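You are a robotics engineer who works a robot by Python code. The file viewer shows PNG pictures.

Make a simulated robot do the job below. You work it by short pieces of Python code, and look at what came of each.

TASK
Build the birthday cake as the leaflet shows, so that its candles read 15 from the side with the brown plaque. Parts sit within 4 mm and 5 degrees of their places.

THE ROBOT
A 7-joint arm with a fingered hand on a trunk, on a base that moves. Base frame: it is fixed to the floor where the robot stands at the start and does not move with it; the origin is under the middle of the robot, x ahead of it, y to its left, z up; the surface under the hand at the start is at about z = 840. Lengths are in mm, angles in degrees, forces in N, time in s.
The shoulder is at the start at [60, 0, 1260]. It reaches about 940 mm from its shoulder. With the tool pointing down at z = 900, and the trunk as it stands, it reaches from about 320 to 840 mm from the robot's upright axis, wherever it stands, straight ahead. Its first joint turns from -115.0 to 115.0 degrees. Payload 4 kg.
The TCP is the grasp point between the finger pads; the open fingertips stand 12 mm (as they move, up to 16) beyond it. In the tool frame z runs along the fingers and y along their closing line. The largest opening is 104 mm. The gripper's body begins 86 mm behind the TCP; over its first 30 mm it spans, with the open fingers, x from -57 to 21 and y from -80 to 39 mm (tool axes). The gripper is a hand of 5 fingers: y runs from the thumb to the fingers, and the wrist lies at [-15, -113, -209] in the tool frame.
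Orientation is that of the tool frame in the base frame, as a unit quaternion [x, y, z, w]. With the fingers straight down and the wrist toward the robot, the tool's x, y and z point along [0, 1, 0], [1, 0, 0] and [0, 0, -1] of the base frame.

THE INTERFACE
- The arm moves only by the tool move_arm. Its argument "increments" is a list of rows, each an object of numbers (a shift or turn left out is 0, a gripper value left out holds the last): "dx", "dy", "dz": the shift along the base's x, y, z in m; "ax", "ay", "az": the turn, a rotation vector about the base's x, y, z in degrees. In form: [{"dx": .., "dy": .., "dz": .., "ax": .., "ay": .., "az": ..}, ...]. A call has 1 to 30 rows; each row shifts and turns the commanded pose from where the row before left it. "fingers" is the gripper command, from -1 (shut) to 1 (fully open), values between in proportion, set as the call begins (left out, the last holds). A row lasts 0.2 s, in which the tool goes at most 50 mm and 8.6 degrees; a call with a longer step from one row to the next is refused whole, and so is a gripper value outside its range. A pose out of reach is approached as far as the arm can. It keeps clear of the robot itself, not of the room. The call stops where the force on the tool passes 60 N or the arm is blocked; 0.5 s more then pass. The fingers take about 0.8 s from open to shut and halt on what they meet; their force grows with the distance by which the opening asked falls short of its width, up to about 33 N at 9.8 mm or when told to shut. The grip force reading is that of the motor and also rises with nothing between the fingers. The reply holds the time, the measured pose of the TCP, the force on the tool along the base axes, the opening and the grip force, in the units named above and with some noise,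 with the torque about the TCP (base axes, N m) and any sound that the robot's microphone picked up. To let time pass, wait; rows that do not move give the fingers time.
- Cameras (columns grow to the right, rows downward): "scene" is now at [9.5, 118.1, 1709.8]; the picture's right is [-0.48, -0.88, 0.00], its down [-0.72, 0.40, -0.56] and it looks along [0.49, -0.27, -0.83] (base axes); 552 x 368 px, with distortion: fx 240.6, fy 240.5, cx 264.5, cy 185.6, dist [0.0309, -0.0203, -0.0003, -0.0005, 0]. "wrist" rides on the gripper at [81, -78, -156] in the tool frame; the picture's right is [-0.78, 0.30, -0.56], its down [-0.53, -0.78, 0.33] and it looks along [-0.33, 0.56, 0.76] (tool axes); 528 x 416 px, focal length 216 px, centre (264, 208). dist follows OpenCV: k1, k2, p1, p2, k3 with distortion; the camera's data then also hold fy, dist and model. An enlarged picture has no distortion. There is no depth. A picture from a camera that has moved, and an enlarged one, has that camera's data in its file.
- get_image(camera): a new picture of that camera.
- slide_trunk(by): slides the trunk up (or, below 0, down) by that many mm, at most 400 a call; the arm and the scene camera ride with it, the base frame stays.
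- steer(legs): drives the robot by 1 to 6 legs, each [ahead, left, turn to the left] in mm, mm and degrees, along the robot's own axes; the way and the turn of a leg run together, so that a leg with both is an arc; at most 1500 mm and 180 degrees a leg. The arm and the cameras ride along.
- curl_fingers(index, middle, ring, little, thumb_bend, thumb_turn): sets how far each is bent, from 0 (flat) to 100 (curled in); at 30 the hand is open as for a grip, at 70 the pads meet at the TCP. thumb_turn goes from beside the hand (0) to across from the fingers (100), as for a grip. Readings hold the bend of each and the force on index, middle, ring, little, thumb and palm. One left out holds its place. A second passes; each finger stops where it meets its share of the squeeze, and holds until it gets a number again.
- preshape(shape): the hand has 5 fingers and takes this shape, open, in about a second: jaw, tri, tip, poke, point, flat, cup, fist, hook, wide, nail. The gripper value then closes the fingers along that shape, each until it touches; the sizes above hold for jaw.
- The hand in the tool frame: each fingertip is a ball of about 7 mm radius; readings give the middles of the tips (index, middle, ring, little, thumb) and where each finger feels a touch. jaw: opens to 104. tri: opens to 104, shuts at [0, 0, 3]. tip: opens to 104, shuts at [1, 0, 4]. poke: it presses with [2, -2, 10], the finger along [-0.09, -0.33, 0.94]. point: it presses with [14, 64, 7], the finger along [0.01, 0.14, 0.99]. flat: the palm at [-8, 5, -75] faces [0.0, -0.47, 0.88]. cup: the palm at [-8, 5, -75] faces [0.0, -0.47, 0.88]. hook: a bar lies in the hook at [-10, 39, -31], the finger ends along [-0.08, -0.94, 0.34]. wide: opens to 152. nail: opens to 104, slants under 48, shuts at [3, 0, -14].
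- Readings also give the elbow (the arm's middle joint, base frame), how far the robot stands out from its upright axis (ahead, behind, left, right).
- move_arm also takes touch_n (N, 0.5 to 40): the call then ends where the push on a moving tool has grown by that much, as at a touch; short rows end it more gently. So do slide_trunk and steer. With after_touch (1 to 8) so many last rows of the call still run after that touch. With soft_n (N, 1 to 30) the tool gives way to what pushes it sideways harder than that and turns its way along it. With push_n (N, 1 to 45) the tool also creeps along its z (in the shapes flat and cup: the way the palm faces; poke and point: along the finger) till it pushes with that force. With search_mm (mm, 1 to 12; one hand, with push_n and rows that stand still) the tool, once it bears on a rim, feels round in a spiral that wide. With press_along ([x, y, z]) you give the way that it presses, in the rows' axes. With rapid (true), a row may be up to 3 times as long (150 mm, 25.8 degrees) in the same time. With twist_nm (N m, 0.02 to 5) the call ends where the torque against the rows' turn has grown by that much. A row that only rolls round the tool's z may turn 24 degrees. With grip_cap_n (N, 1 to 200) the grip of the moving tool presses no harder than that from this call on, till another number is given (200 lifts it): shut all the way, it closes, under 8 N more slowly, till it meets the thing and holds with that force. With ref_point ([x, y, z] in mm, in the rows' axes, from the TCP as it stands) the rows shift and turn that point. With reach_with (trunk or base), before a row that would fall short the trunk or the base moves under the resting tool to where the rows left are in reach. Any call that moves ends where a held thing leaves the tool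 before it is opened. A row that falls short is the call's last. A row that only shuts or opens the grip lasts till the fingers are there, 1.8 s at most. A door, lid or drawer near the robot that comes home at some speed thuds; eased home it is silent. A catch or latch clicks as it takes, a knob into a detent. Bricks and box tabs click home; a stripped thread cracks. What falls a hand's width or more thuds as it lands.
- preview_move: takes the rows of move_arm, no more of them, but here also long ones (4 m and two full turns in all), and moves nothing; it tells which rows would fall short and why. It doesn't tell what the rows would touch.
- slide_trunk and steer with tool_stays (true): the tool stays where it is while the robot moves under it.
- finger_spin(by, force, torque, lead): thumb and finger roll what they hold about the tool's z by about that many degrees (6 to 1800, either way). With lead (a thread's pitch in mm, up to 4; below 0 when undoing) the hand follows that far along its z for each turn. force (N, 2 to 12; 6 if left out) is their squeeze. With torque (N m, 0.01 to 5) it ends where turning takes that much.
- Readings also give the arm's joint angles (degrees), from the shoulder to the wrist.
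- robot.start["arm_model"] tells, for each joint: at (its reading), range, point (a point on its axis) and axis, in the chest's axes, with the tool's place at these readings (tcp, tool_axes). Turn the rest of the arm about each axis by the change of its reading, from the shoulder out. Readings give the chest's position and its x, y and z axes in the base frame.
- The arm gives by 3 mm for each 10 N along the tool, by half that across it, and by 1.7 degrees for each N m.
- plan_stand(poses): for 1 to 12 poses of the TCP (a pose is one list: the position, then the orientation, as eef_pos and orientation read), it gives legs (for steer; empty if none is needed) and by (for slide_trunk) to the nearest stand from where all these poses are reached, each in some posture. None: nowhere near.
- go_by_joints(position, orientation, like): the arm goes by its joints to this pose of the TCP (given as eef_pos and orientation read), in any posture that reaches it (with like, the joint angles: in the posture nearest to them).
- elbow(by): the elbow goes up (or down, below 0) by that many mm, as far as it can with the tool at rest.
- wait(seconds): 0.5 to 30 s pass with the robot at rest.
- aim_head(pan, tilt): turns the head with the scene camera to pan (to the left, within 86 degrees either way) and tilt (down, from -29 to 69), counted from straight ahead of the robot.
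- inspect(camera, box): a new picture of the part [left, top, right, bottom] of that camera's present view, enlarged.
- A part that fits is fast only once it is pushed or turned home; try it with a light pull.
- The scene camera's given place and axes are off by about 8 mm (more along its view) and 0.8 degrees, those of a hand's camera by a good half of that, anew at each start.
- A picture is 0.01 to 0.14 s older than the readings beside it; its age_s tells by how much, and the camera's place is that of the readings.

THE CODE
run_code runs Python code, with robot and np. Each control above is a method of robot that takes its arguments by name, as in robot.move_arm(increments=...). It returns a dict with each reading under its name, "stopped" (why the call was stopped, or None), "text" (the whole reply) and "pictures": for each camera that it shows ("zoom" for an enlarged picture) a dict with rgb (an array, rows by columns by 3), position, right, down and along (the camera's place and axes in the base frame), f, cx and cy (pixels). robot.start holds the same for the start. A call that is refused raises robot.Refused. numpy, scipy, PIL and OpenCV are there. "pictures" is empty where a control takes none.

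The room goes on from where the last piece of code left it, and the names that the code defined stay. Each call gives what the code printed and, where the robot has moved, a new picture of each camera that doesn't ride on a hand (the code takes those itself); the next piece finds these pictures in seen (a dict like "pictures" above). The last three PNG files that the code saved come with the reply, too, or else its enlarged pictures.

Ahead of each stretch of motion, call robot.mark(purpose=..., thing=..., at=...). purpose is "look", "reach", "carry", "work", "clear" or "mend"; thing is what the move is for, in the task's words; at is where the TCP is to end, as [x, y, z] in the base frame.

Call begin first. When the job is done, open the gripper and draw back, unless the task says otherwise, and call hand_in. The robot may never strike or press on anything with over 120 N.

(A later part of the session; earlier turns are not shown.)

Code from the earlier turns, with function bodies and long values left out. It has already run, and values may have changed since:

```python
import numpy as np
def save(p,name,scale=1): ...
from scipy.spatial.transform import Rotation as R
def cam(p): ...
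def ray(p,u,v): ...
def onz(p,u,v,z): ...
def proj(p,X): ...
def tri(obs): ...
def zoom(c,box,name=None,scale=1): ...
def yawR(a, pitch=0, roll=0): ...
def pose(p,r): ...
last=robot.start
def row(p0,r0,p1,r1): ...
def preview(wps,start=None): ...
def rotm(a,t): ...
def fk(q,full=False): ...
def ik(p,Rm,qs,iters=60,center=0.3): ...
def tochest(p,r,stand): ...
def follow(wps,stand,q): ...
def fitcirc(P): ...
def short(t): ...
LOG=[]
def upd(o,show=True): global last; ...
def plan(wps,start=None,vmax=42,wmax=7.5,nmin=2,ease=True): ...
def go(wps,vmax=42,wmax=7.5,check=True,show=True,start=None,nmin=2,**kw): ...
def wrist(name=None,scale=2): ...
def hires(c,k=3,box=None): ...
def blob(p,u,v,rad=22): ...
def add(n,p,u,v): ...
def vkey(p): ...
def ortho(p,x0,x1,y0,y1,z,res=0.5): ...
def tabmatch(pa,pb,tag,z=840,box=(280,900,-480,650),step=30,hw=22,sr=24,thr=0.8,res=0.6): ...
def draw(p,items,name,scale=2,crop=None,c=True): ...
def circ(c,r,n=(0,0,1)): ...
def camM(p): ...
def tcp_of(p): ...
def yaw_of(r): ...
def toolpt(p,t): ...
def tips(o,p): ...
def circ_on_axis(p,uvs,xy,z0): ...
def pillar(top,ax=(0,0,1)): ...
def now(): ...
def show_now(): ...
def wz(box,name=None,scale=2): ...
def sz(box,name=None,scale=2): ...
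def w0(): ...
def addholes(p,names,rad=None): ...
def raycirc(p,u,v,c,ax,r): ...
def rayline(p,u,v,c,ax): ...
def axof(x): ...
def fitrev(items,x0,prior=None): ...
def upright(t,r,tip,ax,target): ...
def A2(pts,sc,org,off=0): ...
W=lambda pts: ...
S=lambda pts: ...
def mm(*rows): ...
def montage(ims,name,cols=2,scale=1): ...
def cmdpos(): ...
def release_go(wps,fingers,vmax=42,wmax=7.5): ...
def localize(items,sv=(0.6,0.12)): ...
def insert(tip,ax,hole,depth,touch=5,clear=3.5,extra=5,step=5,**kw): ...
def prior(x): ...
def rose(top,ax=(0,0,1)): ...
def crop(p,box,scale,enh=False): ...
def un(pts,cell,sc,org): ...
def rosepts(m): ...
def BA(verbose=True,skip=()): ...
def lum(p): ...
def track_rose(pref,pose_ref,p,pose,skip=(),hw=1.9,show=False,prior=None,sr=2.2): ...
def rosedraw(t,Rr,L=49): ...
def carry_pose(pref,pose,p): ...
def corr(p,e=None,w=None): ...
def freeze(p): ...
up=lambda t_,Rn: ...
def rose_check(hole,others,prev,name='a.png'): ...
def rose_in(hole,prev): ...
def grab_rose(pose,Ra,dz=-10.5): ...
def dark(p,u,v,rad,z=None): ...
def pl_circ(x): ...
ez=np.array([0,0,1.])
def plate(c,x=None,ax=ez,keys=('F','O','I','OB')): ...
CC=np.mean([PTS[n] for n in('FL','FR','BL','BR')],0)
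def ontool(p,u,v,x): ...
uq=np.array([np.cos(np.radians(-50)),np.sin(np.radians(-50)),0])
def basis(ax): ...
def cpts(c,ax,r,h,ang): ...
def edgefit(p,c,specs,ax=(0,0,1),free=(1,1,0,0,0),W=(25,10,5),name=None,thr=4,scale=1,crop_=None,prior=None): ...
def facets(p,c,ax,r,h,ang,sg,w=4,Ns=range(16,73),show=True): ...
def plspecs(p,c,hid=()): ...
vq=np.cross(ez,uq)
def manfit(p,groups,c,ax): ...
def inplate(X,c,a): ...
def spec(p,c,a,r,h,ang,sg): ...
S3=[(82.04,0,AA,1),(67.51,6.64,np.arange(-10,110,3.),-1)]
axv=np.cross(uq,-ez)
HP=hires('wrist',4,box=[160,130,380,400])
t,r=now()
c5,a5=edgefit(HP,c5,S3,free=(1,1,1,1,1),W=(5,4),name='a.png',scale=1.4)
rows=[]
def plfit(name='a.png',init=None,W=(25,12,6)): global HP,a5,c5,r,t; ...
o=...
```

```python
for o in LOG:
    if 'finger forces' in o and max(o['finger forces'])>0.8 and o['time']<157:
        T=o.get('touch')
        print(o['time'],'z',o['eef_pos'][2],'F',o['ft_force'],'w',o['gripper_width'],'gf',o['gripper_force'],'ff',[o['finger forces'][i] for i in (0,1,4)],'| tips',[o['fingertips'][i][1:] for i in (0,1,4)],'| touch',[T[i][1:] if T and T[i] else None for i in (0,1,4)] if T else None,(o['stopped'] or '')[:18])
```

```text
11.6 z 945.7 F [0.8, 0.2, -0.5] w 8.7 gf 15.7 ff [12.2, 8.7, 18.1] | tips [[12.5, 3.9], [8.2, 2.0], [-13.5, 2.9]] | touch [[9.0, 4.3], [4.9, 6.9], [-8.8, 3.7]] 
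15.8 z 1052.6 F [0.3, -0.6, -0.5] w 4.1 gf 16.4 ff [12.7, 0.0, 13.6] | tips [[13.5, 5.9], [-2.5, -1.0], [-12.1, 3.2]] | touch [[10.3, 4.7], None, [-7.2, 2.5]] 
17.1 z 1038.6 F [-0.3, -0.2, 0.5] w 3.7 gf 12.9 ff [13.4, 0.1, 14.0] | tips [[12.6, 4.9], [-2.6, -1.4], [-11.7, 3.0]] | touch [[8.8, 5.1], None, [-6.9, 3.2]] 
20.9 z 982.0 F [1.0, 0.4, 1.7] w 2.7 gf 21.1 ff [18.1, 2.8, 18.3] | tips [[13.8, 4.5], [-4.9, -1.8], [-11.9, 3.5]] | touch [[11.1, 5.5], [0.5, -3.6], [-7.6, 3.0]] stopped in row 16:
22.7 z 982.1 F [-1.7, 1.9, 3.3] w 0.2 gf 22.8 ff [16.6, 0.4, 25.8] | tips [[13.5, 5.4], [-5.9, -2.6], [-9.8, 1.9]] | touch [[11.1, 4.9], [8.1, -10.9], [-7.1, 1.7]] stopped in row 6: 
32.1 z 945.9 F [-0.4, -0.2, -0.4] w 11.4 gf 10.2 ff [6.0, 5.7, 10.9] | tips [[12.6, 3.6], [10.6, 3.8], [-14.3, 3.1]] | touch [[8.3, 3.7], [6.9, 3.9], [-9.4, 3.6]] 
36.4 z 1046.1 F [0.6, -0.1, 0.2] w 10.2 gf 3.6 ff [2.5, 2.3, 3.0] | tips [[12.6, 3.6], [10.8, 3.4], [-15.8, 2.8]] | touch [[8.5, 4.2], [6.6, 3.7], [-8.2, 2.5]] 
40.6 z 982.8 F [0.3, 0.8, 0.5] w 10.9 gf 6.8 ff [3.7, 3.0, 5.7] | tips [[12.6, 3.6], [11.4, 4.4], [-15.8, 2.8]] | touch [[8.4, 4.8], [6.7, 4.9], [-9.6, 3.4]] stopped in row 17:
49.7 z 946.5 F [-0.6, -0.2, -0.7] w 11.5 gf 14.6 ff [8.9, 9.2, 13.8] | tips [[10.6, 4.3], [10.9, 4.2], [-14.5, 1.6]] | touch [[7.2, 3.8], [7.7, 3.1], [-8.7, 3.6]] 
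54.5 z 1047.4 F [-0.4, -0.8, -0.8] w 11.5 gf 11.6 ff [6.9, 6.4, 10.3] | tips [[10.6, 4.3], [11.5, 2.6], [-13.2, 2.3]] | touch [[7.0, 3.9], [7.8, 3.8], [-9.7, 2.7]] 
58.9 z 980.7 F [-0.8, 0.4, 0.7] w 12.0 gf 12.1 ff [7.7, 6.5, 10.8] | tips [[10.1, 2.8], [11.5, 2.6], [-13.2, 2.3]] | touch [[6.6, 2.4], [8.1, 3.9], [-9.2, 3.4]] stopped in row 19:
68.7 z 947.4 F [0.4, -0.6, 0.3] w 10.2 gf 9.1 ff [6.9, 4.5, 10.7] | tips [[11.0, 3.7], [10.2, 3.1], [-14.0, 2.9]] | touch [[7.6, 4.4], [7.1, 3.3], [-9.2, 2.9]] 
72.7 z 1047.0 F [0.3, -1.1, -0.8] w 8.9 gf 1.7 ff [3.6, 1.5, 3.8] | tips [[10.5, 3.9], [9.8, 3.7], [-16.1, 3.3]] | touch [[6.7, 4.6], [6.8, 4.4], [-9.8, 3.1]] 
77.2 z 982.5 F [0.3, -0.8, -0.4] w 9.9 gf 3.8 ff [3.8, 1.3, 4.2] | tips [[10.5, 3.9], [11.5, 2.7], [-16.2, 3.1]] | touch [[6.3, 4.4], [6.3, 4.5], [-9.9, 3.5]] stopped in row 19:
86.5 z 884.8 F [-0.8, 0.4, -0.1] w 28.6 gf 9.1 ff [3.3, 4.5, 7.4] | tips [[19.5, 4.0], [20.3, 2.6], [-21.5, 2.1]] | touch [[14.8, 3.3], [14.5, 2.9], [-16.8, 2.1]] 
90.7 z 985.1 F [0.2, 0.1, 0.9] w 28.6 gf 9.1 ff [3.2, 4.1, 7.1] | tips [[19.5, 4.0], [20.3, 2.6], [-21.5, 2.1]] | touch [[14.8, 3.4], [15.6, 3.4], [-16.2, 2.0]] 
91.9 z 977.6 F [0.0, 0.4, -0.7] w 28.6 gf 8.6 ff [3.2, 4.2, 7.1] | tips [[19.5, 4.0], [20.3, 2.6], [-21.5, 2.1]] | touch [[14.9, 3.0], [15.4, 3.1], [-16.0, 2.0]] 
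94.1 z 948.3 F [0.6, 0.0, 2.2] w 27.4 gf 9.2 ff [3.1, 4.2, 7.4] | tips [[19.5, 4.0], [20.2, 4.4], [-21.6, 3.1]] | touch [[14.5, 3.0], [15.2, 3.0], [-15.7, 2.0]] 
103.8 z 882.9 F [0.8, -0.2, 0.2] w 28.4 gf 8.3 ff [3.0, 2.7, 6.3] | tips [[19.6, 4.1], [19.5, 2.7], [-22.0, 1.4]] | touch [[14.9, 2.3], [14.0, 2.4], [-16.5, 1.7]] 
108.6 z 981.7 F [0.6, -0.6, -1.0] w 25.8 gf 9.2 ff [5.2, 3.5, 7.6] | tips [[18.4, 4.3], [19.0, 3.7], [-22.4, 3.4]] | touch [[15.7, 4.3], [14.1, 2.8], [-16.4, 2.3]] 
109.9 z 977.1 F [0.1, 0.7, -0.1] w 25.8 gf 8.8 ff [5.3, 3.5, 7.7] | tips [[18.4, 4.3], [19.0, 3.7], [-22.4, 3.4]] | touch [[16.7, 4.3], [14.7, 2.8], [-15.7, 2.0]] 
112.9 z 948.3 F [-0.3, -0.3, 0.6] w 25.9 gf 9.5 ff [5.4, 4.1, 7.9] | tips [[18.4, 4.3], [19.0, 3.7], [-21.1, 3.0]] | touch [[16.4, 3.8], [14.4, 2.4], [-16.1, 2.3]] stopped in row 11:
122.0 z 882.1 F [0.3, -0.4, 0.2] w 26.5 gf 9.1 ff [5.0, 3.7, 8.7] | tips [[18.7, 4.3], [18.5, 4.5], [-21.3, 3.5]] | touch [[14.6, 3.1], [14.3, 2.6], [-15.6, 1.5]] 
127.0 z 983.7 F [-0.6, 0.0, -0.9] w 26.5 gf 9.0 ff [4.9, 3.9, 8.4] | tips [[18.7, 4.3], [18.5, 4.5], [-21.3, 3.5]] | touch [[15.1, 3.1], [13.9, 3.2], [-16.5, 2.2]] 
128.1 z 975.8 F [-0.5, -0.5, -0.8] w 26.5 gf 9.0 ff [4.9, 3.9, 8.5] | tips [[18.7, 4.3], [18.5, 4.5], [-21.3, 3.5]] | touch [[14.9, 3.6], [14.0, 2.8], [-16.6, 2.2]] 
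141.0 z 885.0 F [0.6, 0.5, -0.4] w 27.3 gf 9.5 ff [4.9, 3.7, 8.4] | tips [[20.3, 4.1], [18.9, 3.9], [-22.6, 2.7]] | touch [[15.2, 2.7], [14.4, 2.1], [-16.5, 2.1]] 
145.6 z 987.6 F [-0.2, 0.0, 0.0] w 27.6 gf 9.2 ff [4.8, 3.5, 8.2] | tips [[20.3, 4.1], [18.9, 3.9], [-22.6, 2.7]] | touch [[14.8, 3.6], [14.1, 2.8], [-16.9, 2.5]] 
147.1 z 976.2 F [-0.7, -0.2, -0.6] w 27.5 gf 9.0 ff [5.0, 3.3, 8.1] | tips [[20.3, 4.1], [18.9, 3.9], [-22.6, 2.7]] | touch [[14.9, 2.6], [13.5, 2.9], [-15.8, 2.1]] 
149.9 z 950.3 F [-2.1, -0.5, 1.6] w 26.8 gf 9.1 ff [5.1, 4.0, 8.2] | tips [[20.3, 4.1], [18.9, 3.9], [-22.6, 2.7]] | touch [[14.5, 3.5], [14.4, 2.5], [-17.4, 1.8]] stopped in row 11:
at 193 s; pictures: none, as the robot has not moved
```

```python
def turn(p,c,a,angI,angF,near):
    zi=facets(p,c,a,67.51,6.64,angI,-1,Ns=[40],show=False)[40]; zf=facets(p,c,a,82.04,0,angF,1,Ns=[64],show=False)[64]
    pi_=np.degrees(np.angle(zi))/40; pf=np.degrees(np.angle(zf))/64
    cand=[(abs((pi_+9*k-pf+2.8125)%5.625-2.8125),pi_+9*k) for k in range(-10,11) if abs(pi_+9*k-near)<22.5]
    cand.sort(); print('amp %.3f %.3f'%(abs(zi),abs(zf)),'candidates',np.round(cand[:3],2).tolist()); return cand[0][1]
sock=turn(HP,c5,a5,np.arange(-10,112,0.4),np.arange(-30,115,0.3),33); print(sock)
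PC2=np.array([555.6,-533.0,857.3])
YQ=sock+90-180; PQ=-29.3
Rq=yawR(YQ,pitch=PQ); uq=np.array([np.cos(np.radians(YQ)),np.sin(np.radians(YQ)),0]); vq=np.cross(ez,uq)
mid=PC2-uq*74.4+[0,0,2.8]
TG=mid-Rq.apply([0,0,3.4]); print(YQ,TG)
YC=25.85-90; Rc=yawR(YC,pitch=-35); uc=np.array([np.cos(np.radians(YC)),np.sin(np.radians(YC)),0])
over=np.r_[CC[:2],0]-uc*76+[0,0,1024]
_,r=now(); c=cmdpos(); w1=(c+TG)/2; w1[2]=905
print(preview([(c+[0,0,14],r),(w1,yawR(-53,pitch=-14)),(TG+[0,0,22],Rq),(TG,Rq),(TG+[0,0,190],yawR(YQ,pitch=-35)),(over+[0,0,40],Rc),(over,Rc)],start=(c,r)))
```

```text
amp 0.084 0.034 candidates [[0.51, 33.56], [0.62, 51.56], [1.63, 15.56]]
33.56351148384127
-56.43648851615873 [ 513.55 -469.62  863.07]
every row is in reach
fingertips at the last pose, as now bent (base frame): [[528.0, -34.0, 1060.0], [516.0, -44.0, 1060.0], [460.0, 34.0, 1065.0], [448.0, 33.0, 1070.0], [479.0, 53.0, 989.0]]
at 193 s; pictures: scene
```

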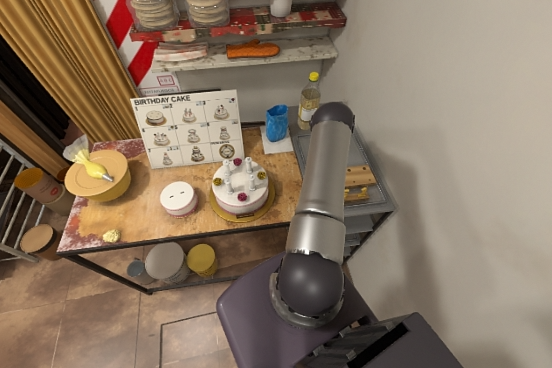

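```python
robot.mark(purpose='mend',thing='plate',at=[float(x) for x in TG])
o=go([(c+[0,0,14],r),(w1,yawR(-53,pitch=-14)),(TG+[0,0,21],Rq)],vmax=18,wmax=4.5,start=(c,r),fingers=22/52-1,grip_cap_n=11)
print(o['shape'],o['fingertips']); show_now()
Z=hires('wrist',6,box=[175,155,315,295])
c2,a2=edgefit(Z,PC2,plspecs(Z,PC2),free=(1,1,1,0,0),W=(20,10,5,4),name='a.png',scale=1.6,thr=2)
t,r=now(); print('along u',(c2-t)@uq,'side',(c2-t)@vq,'z',(c2-t)[2])
```

```text
t 195.3 stop None pos [512.3, -469.1, 883.6] yaw -56.4 z-axis [ 0.27 -0.41 -0.87] F [0.2, 0.4, 0.0] T [0.01, 0.0, -0.03] w 20.1 gf 0.1 ff [0.1, 0.0, 0.0, 0.1, 0.0, 0.1] q [ 48.  76.   6.  86.  15. -50. -11.]
tri [[9.1, 17.8, 4.0], [-8.5, 18.2, 4.8], [-24.6, -7.2, -55.1], [-35.8, -7.7, -61.7], [0.2, -18.8, 3.1]]
now [ 512.36 -470.88  883.21] yaw -56.38 tilt [ 15.41 -23.38]
fit c [ 556.37 -532.35  859.25] tilt deg [0. 0.] n 181 med res 0.50
along u 75.55299717727874 side 2.6871579594316826 z -23.957947396718623
at 195 s; pictures: scene, a.png
```

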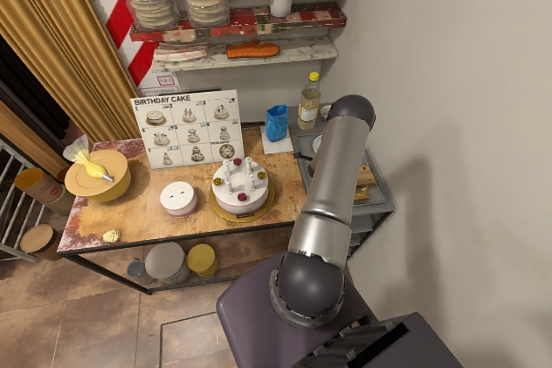

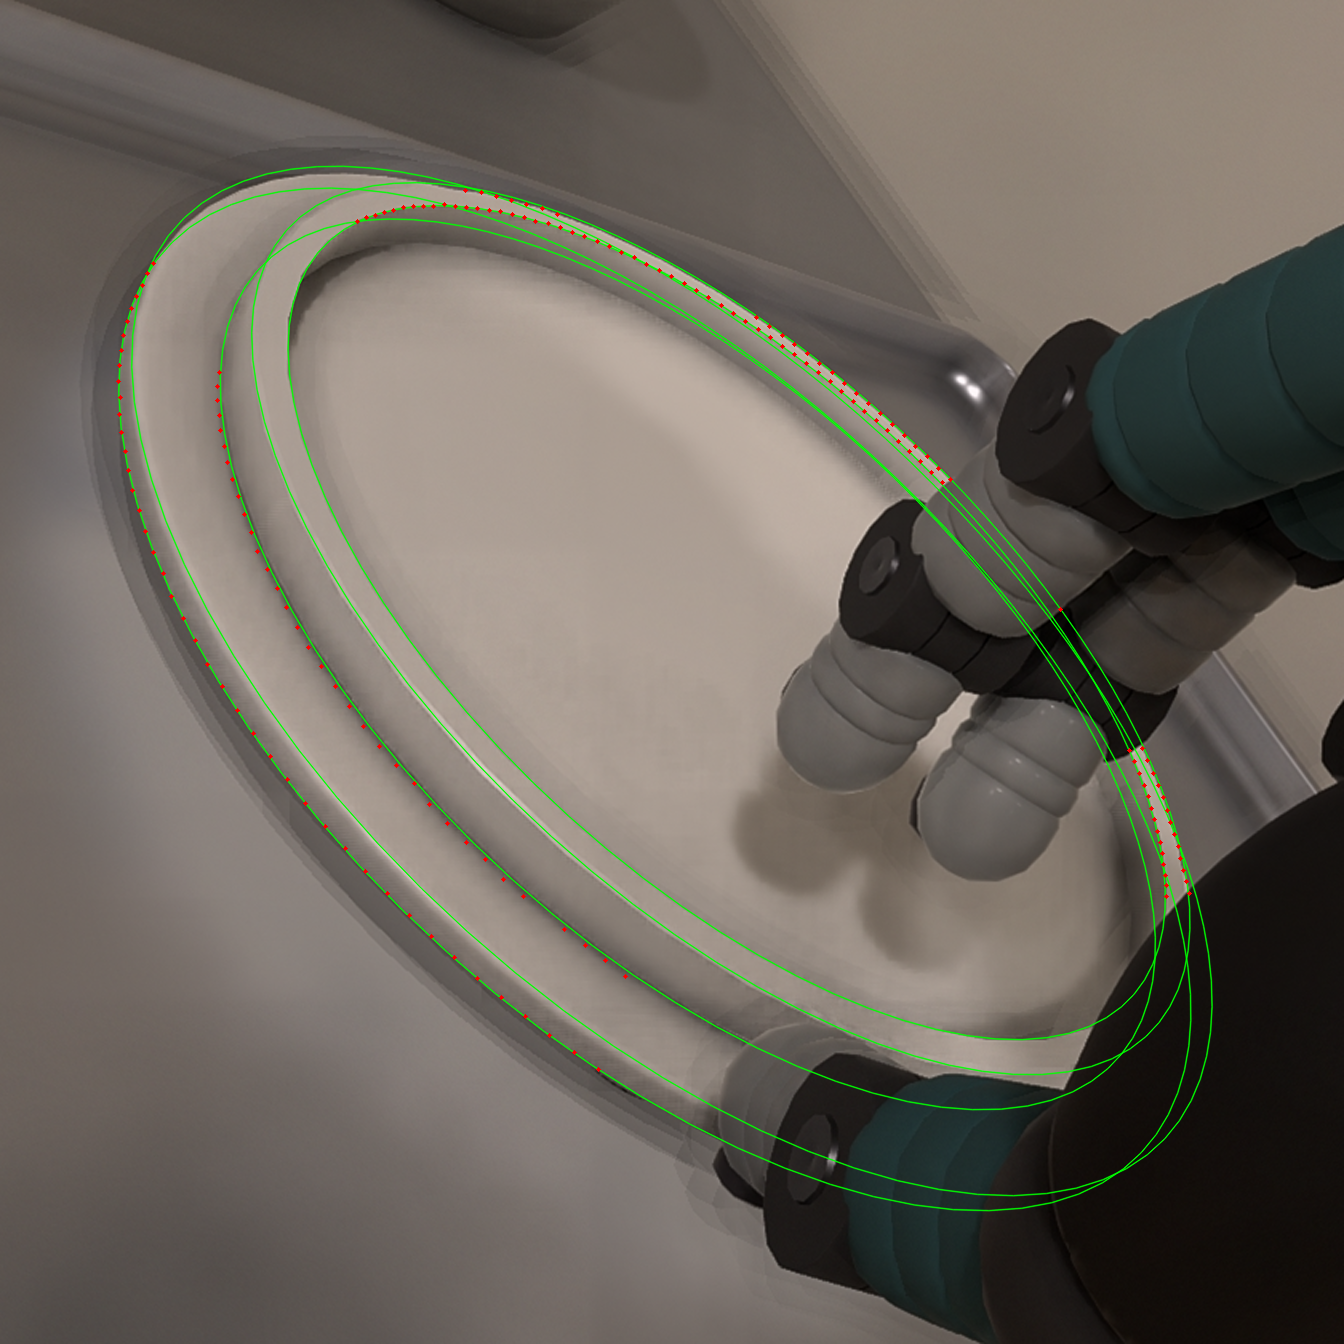

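```python
robot.mark(purpose='reach',thing='plate',at=[float(x) for x in TG])
d=-1.1*uq+2.0*vq
rows=mm(tuple(d*0.4+[0,0,-3.5]),tuple(d*0.4+[0,0,-4.5]),tuple(d*0.2+[0,0,-4]),(0,0,-2.5),(0,0,-1.5),*[(0,0,-0.8)]*9)
o=upd(robot.move_arm(increments=rows,touch_n=1.8))
print(o['fingertips'])
t,r=now(); show_now()
ZB=[185,140,335,290]
Z=hires('wrist',6,box=ZB); Zg0=Z
c2,a2=edgefit(Z,c2,plspecs(Z,PC2),free=(1,1,1,0,0),W=(20,10,5,4),name='a.png',scale=1.6,thr=2)
print('along u',(c2-t)@uq,'side',(c2-t)@vq,'z',(c2-t)[2])
for i in (0,1,4): print('tip',i,'(radius,height)',inplate(t+r.apply(last['fingertips'][i]),c2,a2))
```

```text
t 198.0 stop stopped in row 11: the force on the tool changed by as much as was asked; the commanded pose now lies on the row's line, as far along as the tool got pos [514.5, -466.6, 865.0] yaw -56.2 z-axis [ 0.27 -0.41 -0.87] F [0.0, -0.2, 0.2] T [0.0, 0.0, 0.0] w 21.5 gf 0.1 ff [0.1, 0.0, 0.0, 0.0, 0.4, 0.0] q [ 47.  79.   6.  84.  15. -50. -11.]
    touch [None, None, None, None, [2.6, -21.6, 12.0]]
[[9.1, 17.8, 4.0], [-8.5, 18.2, 4.8], [-24.6, -7.2, -55.1], [-35.8, -7.7, -61.7], [0.2, -18.8, 3.1]]
now [ 513.1  -469.04  864.72] yaw -56.34 tilt [ 15.29 -23.36]
fit c [ 555.41 -533.68  858.19] tilt deg [0. 0.] n 179 med res 0.49
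along u 77.25380051060097 side -0.4769432544338075 z -6.526342222391349
tip 0 (radius,height) (np.float64(60.5), np.float64(11.7))
tip 1 (radius,height) (np.float64(59.6), np.float64(11.2))
tip 4 (radius,height) (np.float64(92.2), np.float64(-5.3))
at 198 s; pictures: scene, a.png
```

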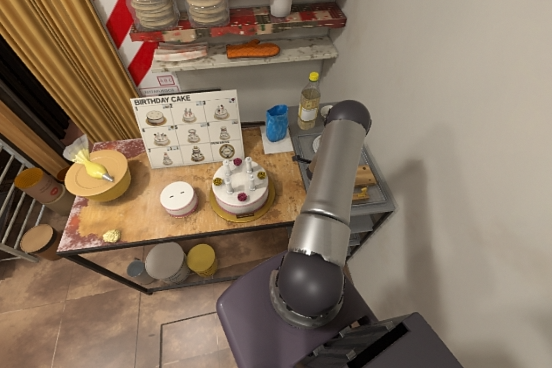

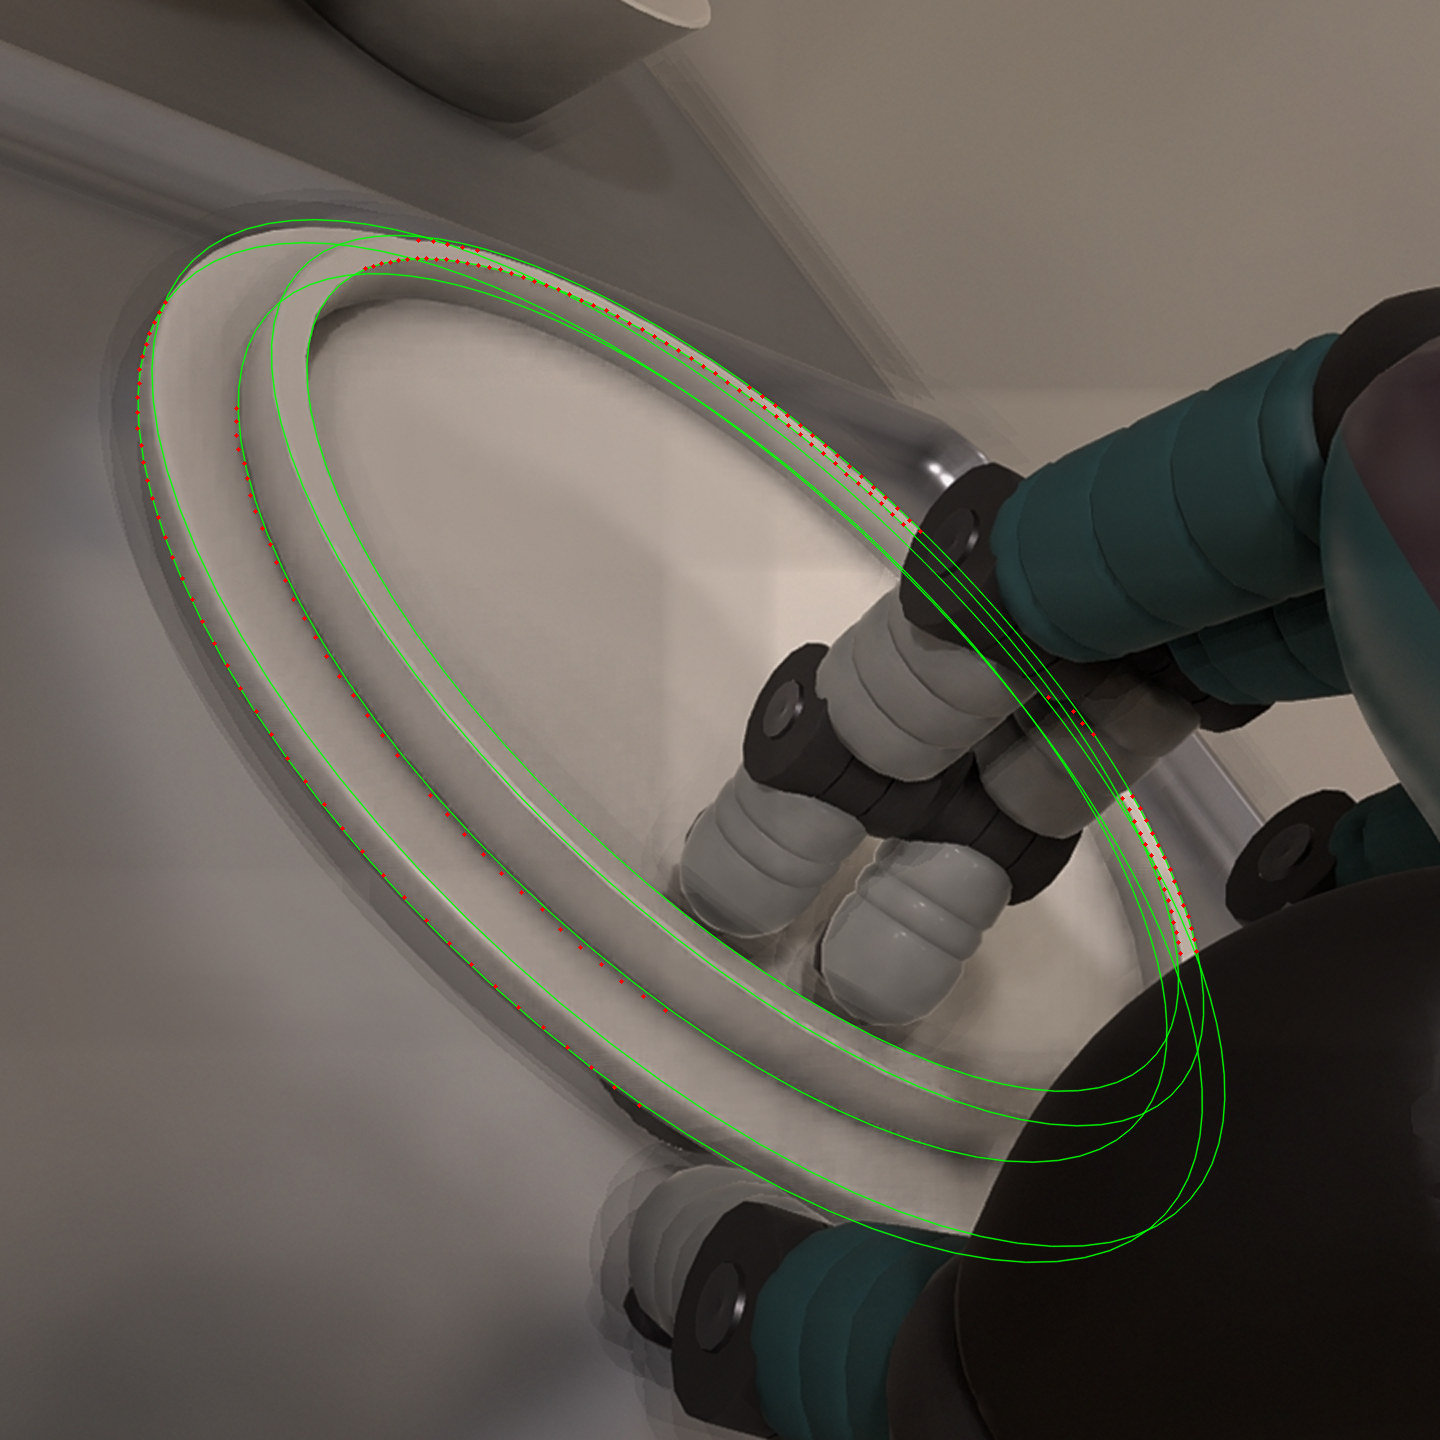

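```python
d=1.0*uq
o=upd(robot.move_arm(increments=mm(tuple(d*0.5+[0,0,-0.6]),tuple(d*0.5+[0,0,-0.7])),fingers=18/52-1))
print(o['fingertips'])
o=upd(robot.move_arm(increments=[dict()],fingers=8/52-1))
print(o['fingertips'],o['mean force'])
def plfit2(init,ax=ez,W=(20,10,5,4),box=None):
    global Z,c2,a2,t,r
    t,r=now(); Z=hires('wrist',6,box=box or ZB)
    c2,a2=edgefit(Z,init,plspecs(Z,init),ax=ax,free=(1,1,1,1,1),W=W,name='a.png',scale=1.6,thr=2,prior=(6,6,4,.15,.15))
    print('tool c',r.inv().apply(c2-t),'tilt: far side up %.2f, left side up %.2f'%(-np.degrees(a2@uq),-np.degrees(a2@vq)))
    for i in (0,1,4): print('tip',i,'(radius,height)',inplate(t+r.apply(last['fingertips'][i]),c2,a2))
plfit2(c2)
```

```text
t 199.0 stop None pos [514.2, -468.6, 865.6] yaw -56.2 z-axis [ 0.27 -0.41 -0.87] F [0.8, 0.4, 1.1] T [0.02, 0.0, 0.0] w 17.0 gf 0.2 ff [0.1, 0.0, 0.1, 0.0, 0.8, 0.1] q [ 47.  79.   5.  83.  15. -50. -11.]
    touch [None, None, None, None, [4.1, -20.1, 11.7]]
[[8.7, 15.5, 3.6], [-8.2, 16.5, 3.5], [-24.5, -7.0, -56.4], [-35.8, -7.7, -61.7], [0.2, -17.0, 2.3]]
t 200.3 stop None pos [514.0, -468.4, 865.1] yaw -56.3 z-axis [ 0.27 -0.41 -0.87] F [0.8, 1.2, -0.4] T [0.08, 0.03, 0.0] w 15.1 gf 10.9 ff [4.4, 3.6, 0.0, 0.0, 7.9, 0.1] q [ 47.  79.   5.  83.  15. -50. -11.]
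    touch [[9.1, 8.9, 3.3], [-8.6, 8.6, 3.4], None, None, [-0.3, -7.4, 4.9]]
[[7.9, 13.5, 4.0], [-7.6, 14.5, 3.1], [-25.0, -6.9, -62.8], [-36.3, -6.6, -68.2], [0.1, -13.2, 3.0]] [-0.03, -0.11, 0.3]
fit c [ 555.81 -533.28  857.32] tilt deg [ 0.05 -0.07] n 179 med res 0.47
tool c [ 0.76 64.1  41.83] tilt: far side up -0.09, left side up -0.00
tip 0 (radius,height) (np.float64(63.0), np.float64(8.3))
tip 1 (radius,height) (np.float64(62.7), np.float64(9.7))
tip 4 (radius,height) (np.float64(86.4), np.float64(-3.8))
at 200 s; pictures: scene, a.png
```

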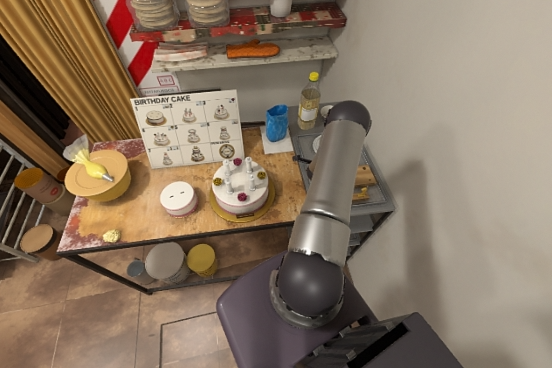

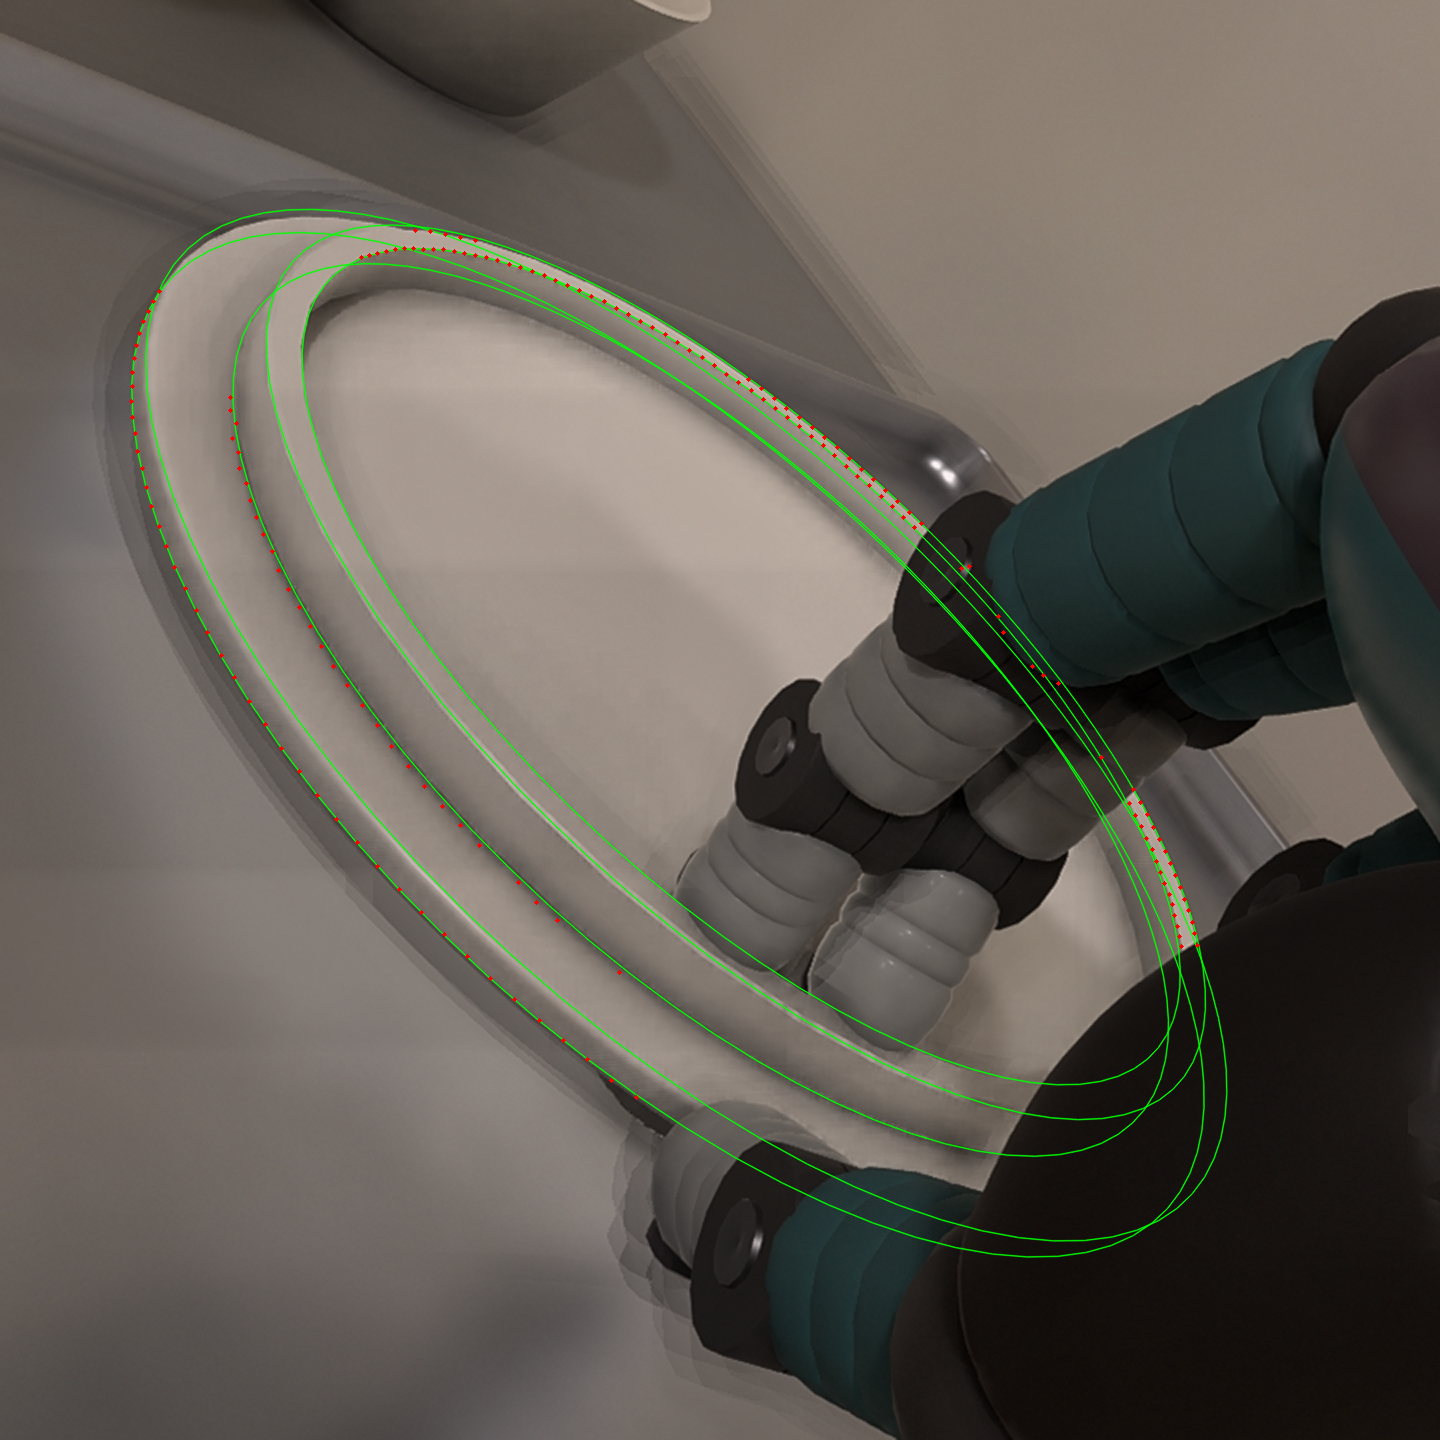

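```python
robot.mark(purpose='carry',thing='plate',at=[514,-468,881])
o=upd(robot.move_arm(increments=mm((0,0,1.5),(0,0,3),(0,0,4),(0,0,4),(0,0,2.5),(0,0,1),(0,0,0),(0,0,0))))
print(o['fingertips'],o.get('mean force'))
t1,r1=now()
best=None
Z=hires('wrist',6,box=ZB); save(Z,'b.png',1.3)
```

```text
t 202.1 stop stopped in row 7: the held thing left the tool; the commanded pose is now the measured one pos [516.6, -469.3, 877.9] yaw -56.3 z-axis [ 0.28 -0.41 -0.87] F [-0.9, -0.1, 0.4] T [-0.04, -0.02, -0.03] w 9.7 gf 10.9 ff [0.0, 0.0, 0.1, 0.0, 0.0, 0.0] q [ 47.  77.   5.  85.  15. -50. -10.]
[[7.7, 7.9, 3.0], [-9.6, 9.7, 1.8], [-25.5, -7.3, -58.3], [-35.8, -8.0, -64.4], [0.9, -4.3, 0.4]] None
at 202 s; pictures: scene, b.png
```

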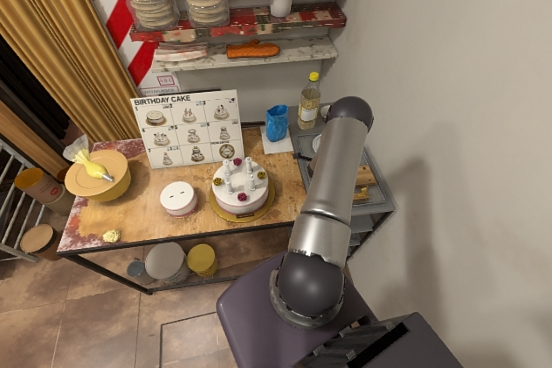

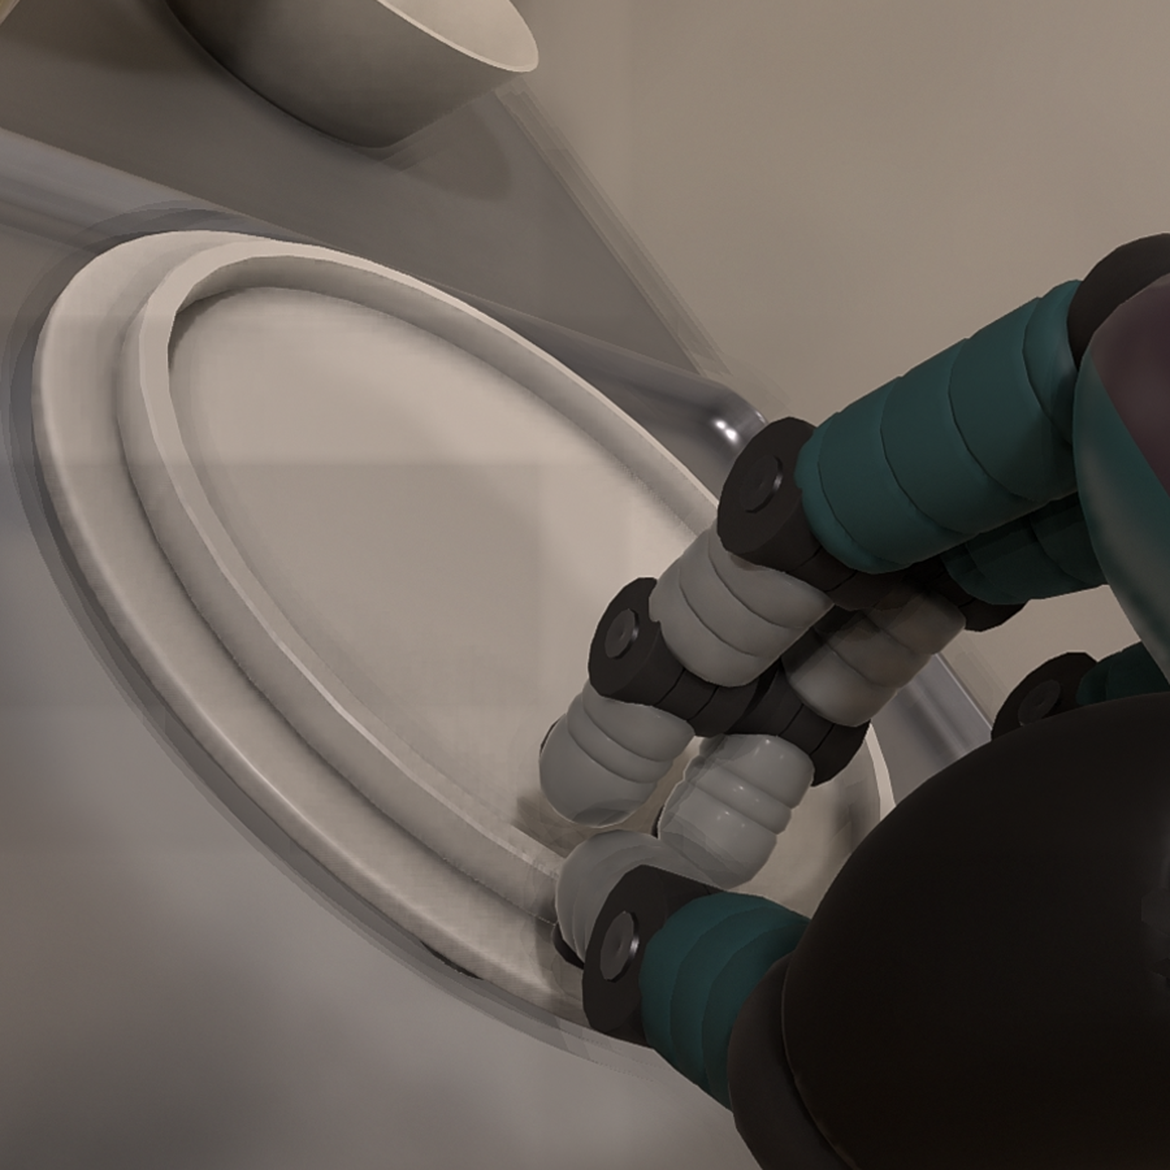

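```python
cprev=c2.copy(); t,r=now(); show_now()
Z=hires('wrist',6,box=[178,150,335,295])
I_=None
c2,a2=edgefit(Z,cprev,plspecs(Z,cprev),free=(1,1,0,0,0),W=(50,30,15,8),thr=2)
c2,a2=edgefit(Z,c2,plspecs(Z,cprev),free=(1,1,1,1,1),W=(8,5,4),thr=2,name='a.png',scale=1.5,prior=(6,6,4,.15,.15))
print('shift along u %.1f side %.1f'%((c2-cprev)@uq,(c2-cprev)@vq))
print(last['text'])
```

```text
now [ 514.55 -471.1   877.85] yaw -56.31 tilt [ 15.65 -23.53]
fit c [ 562.31 -535.55  857.32] tilt deg [0. 0.] n 205 med res 1.52
fit c [ 561.72 -534.78  858.05] tilt deg [0.07 0.15] n 184 med res 0.41
shift along u 4.5 side 4.1
time: 202.1
eef_pos: [516.6, -469.3, 877.9]
orientation: [0.925, 0.28, 0.075, 0.245]
ft_force: [-0.9, -0.1, 0.4]
ft_torque: [-0.04, -0.02, -0.03]
gripper_width: 9.7
gripper_force: 10.9
shape: tri
bend: [70.0, 70.0, 97.0, 98.0, 67.0, 100.0]
finger forces: [0.0, 0.0, 0.1, 0.0, 0.0, 0.0]
fingertips: [[7.7, 7.9, 3.0], [-9.6, 9.7, 1.8], [-25.5, -7.3, -58.3], [-35.8, -8.0, -64.4], [0.9, -4.3, 0.4]]
joint angles: [47.3, 77.2, 5.4, 84.6, 15.1, -49.9, -10.5]
elbow: [290.9, -252.5, 1336.7]
joints allow a turn about the tool's z of: [330.0, -360.0]
trunk travel left (down, up): [-839.0, 151.0]
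robot x, y, heading: [2.6, 4.0, 0.0]
stands out: [544.0, 276.0, 276.0, 506.0]
chest position: [2.4, -1.3, 1258.6]
chest axes: [[1.0, 0.0, -0.0015], [0.0, 1.0, 0.0009], [0.0015, -0.0009, 1.0]]
head pan, tilt: [-29.0, 55.8]
stopped in row 7: the held thing left the tool; the commanded pose is now the measured one
at 202 s; pictures: a.png
```

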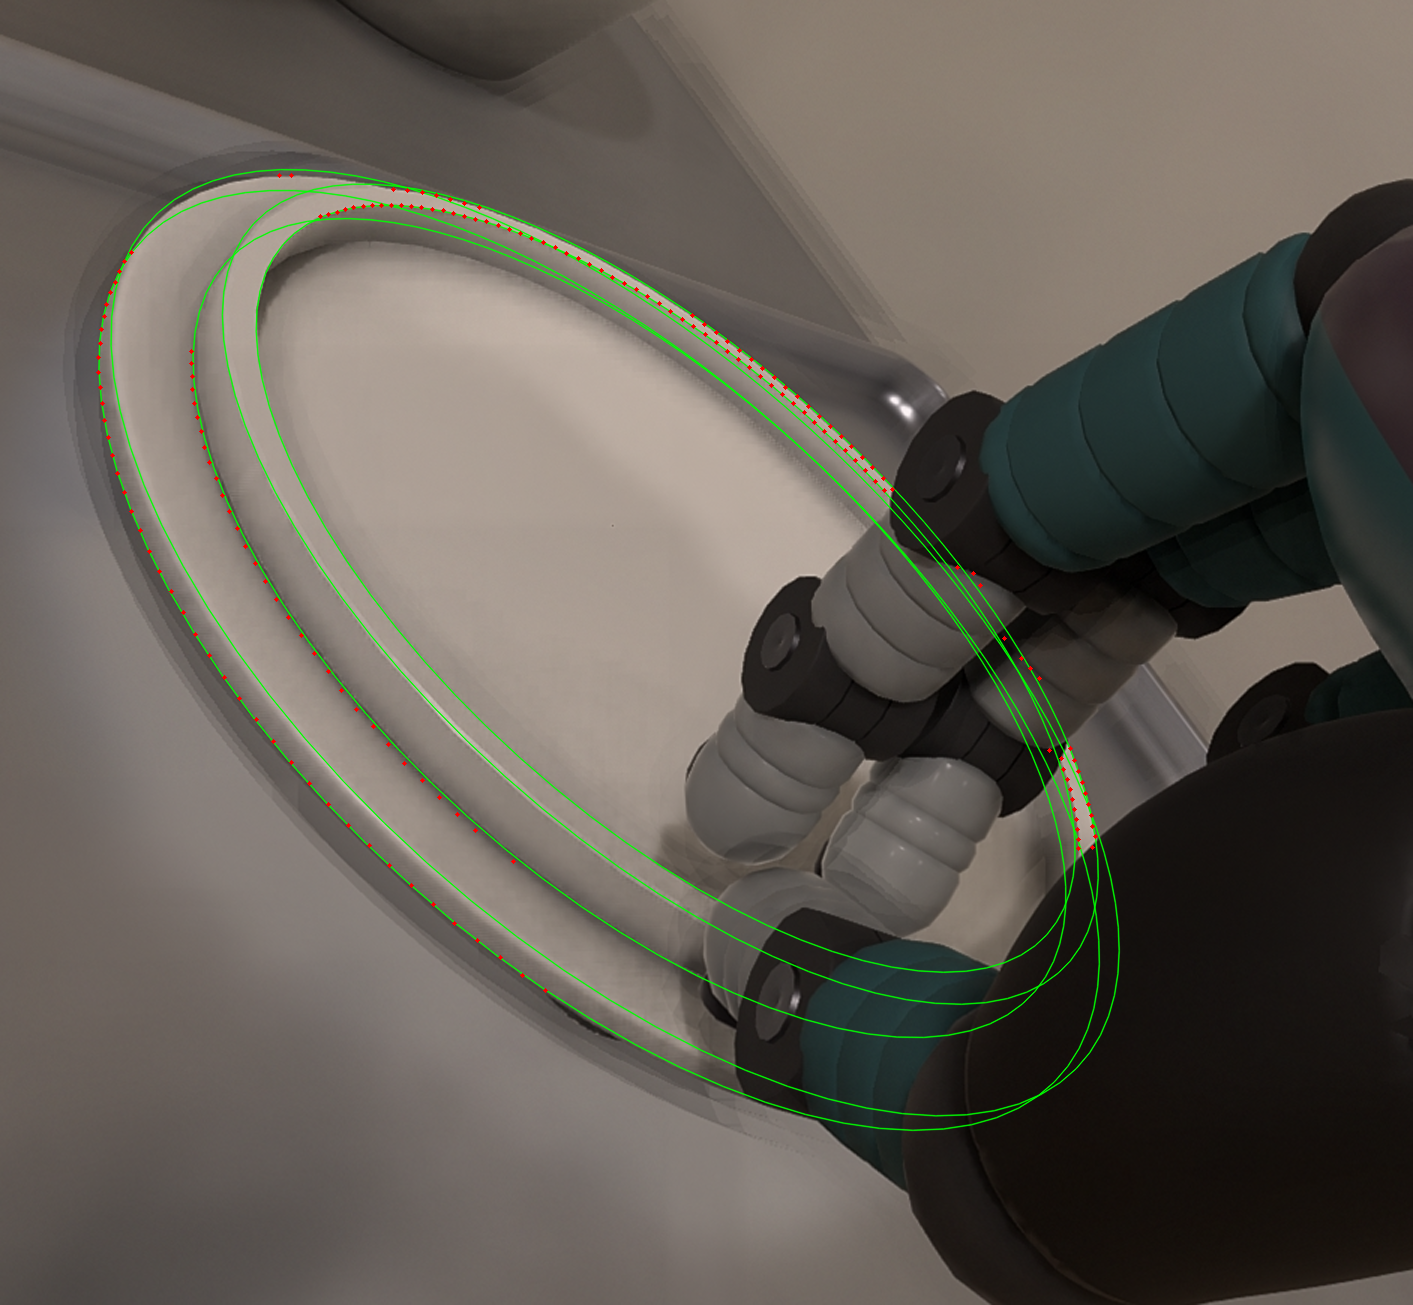

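```python
robot.mark(purpose='mend',thing='plate',at=[519.5,-471,864])
al=(c2-t)@uq; sd=(c2-t)@vq; print(al,sd)
d1=vq*sd; d2=uq*(al-76.6)
rows=mm(tuple(d1*0.3+[0,0,1.0]),tuple(d1*0.4+[0,0,0]),tuple(d1*0.3+d2*0.3+[0,0,-2]),tuple(d2*0.4+[0,0,-3.5]),tuple(d2*0.3+[0,0,-3.5]),(0,0,-2),(0,0,-1.2),*[(0,0,-0.8)]*8)
o=upd(robot.move_arm(increments=rows,touch_n=1.8,fingers=22/52-1,grip_cap_n=24))
print(o['fingertips'])
plfit2(c2)
print('along u',(c2-t)@uq,'side',(c2-t)@vq,'z',(c2-t)[2])
```

```text
79.14331194076769 4.10242665367862
t 205.2 stop stopped in row 13: the force on the tool changed by as much as was asked; the commanded pose now lies on the row's line, as far along as the tool got pos [521.1, -469.3, 865.3] yaw -56.3 z-axis [ 0.28 -0.41 -0.87] F [-0.1, -0.3, 2.9] T [0.05, -0.02, -0.01] w 20.0 gf 0.1 ff [0.0, 0.0, 0.0, 0.0, 2.1, 0.0] q [ 47.  79.   5.  82.  16. -50. -11.]
    touch [None, None, None, None, [4.1, -20.9, 12.0]]
[[8.5, 17.5, 3.5], [-9.3, 17.7, 3.7], [-24.9, -7.2, -55.5], [-37.7, -7.5, -62.0], [0.0, -18.1, 2.9]]
fit c [ 562.89 -534.59  858.77] tilt deg [-0.06  0.02] n 176 med res 0.36
tool c [-0.72 63.76 43.41] tilt: far side up 0.05, left side up 0.03
tip 0 (radius,height) (np.float64(60.6), np.float64(12.0))
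tip 1 (radius,height) (np.float64(60.3), np.float64(11.9))
tip 4 (radius,height) (np.float64(91.2), np.float64(-5.0))
along u 76.87551008295058 side -0.5318805357940217 z -6.328428696376136
at 205 s; pictures: scene, a.png
```

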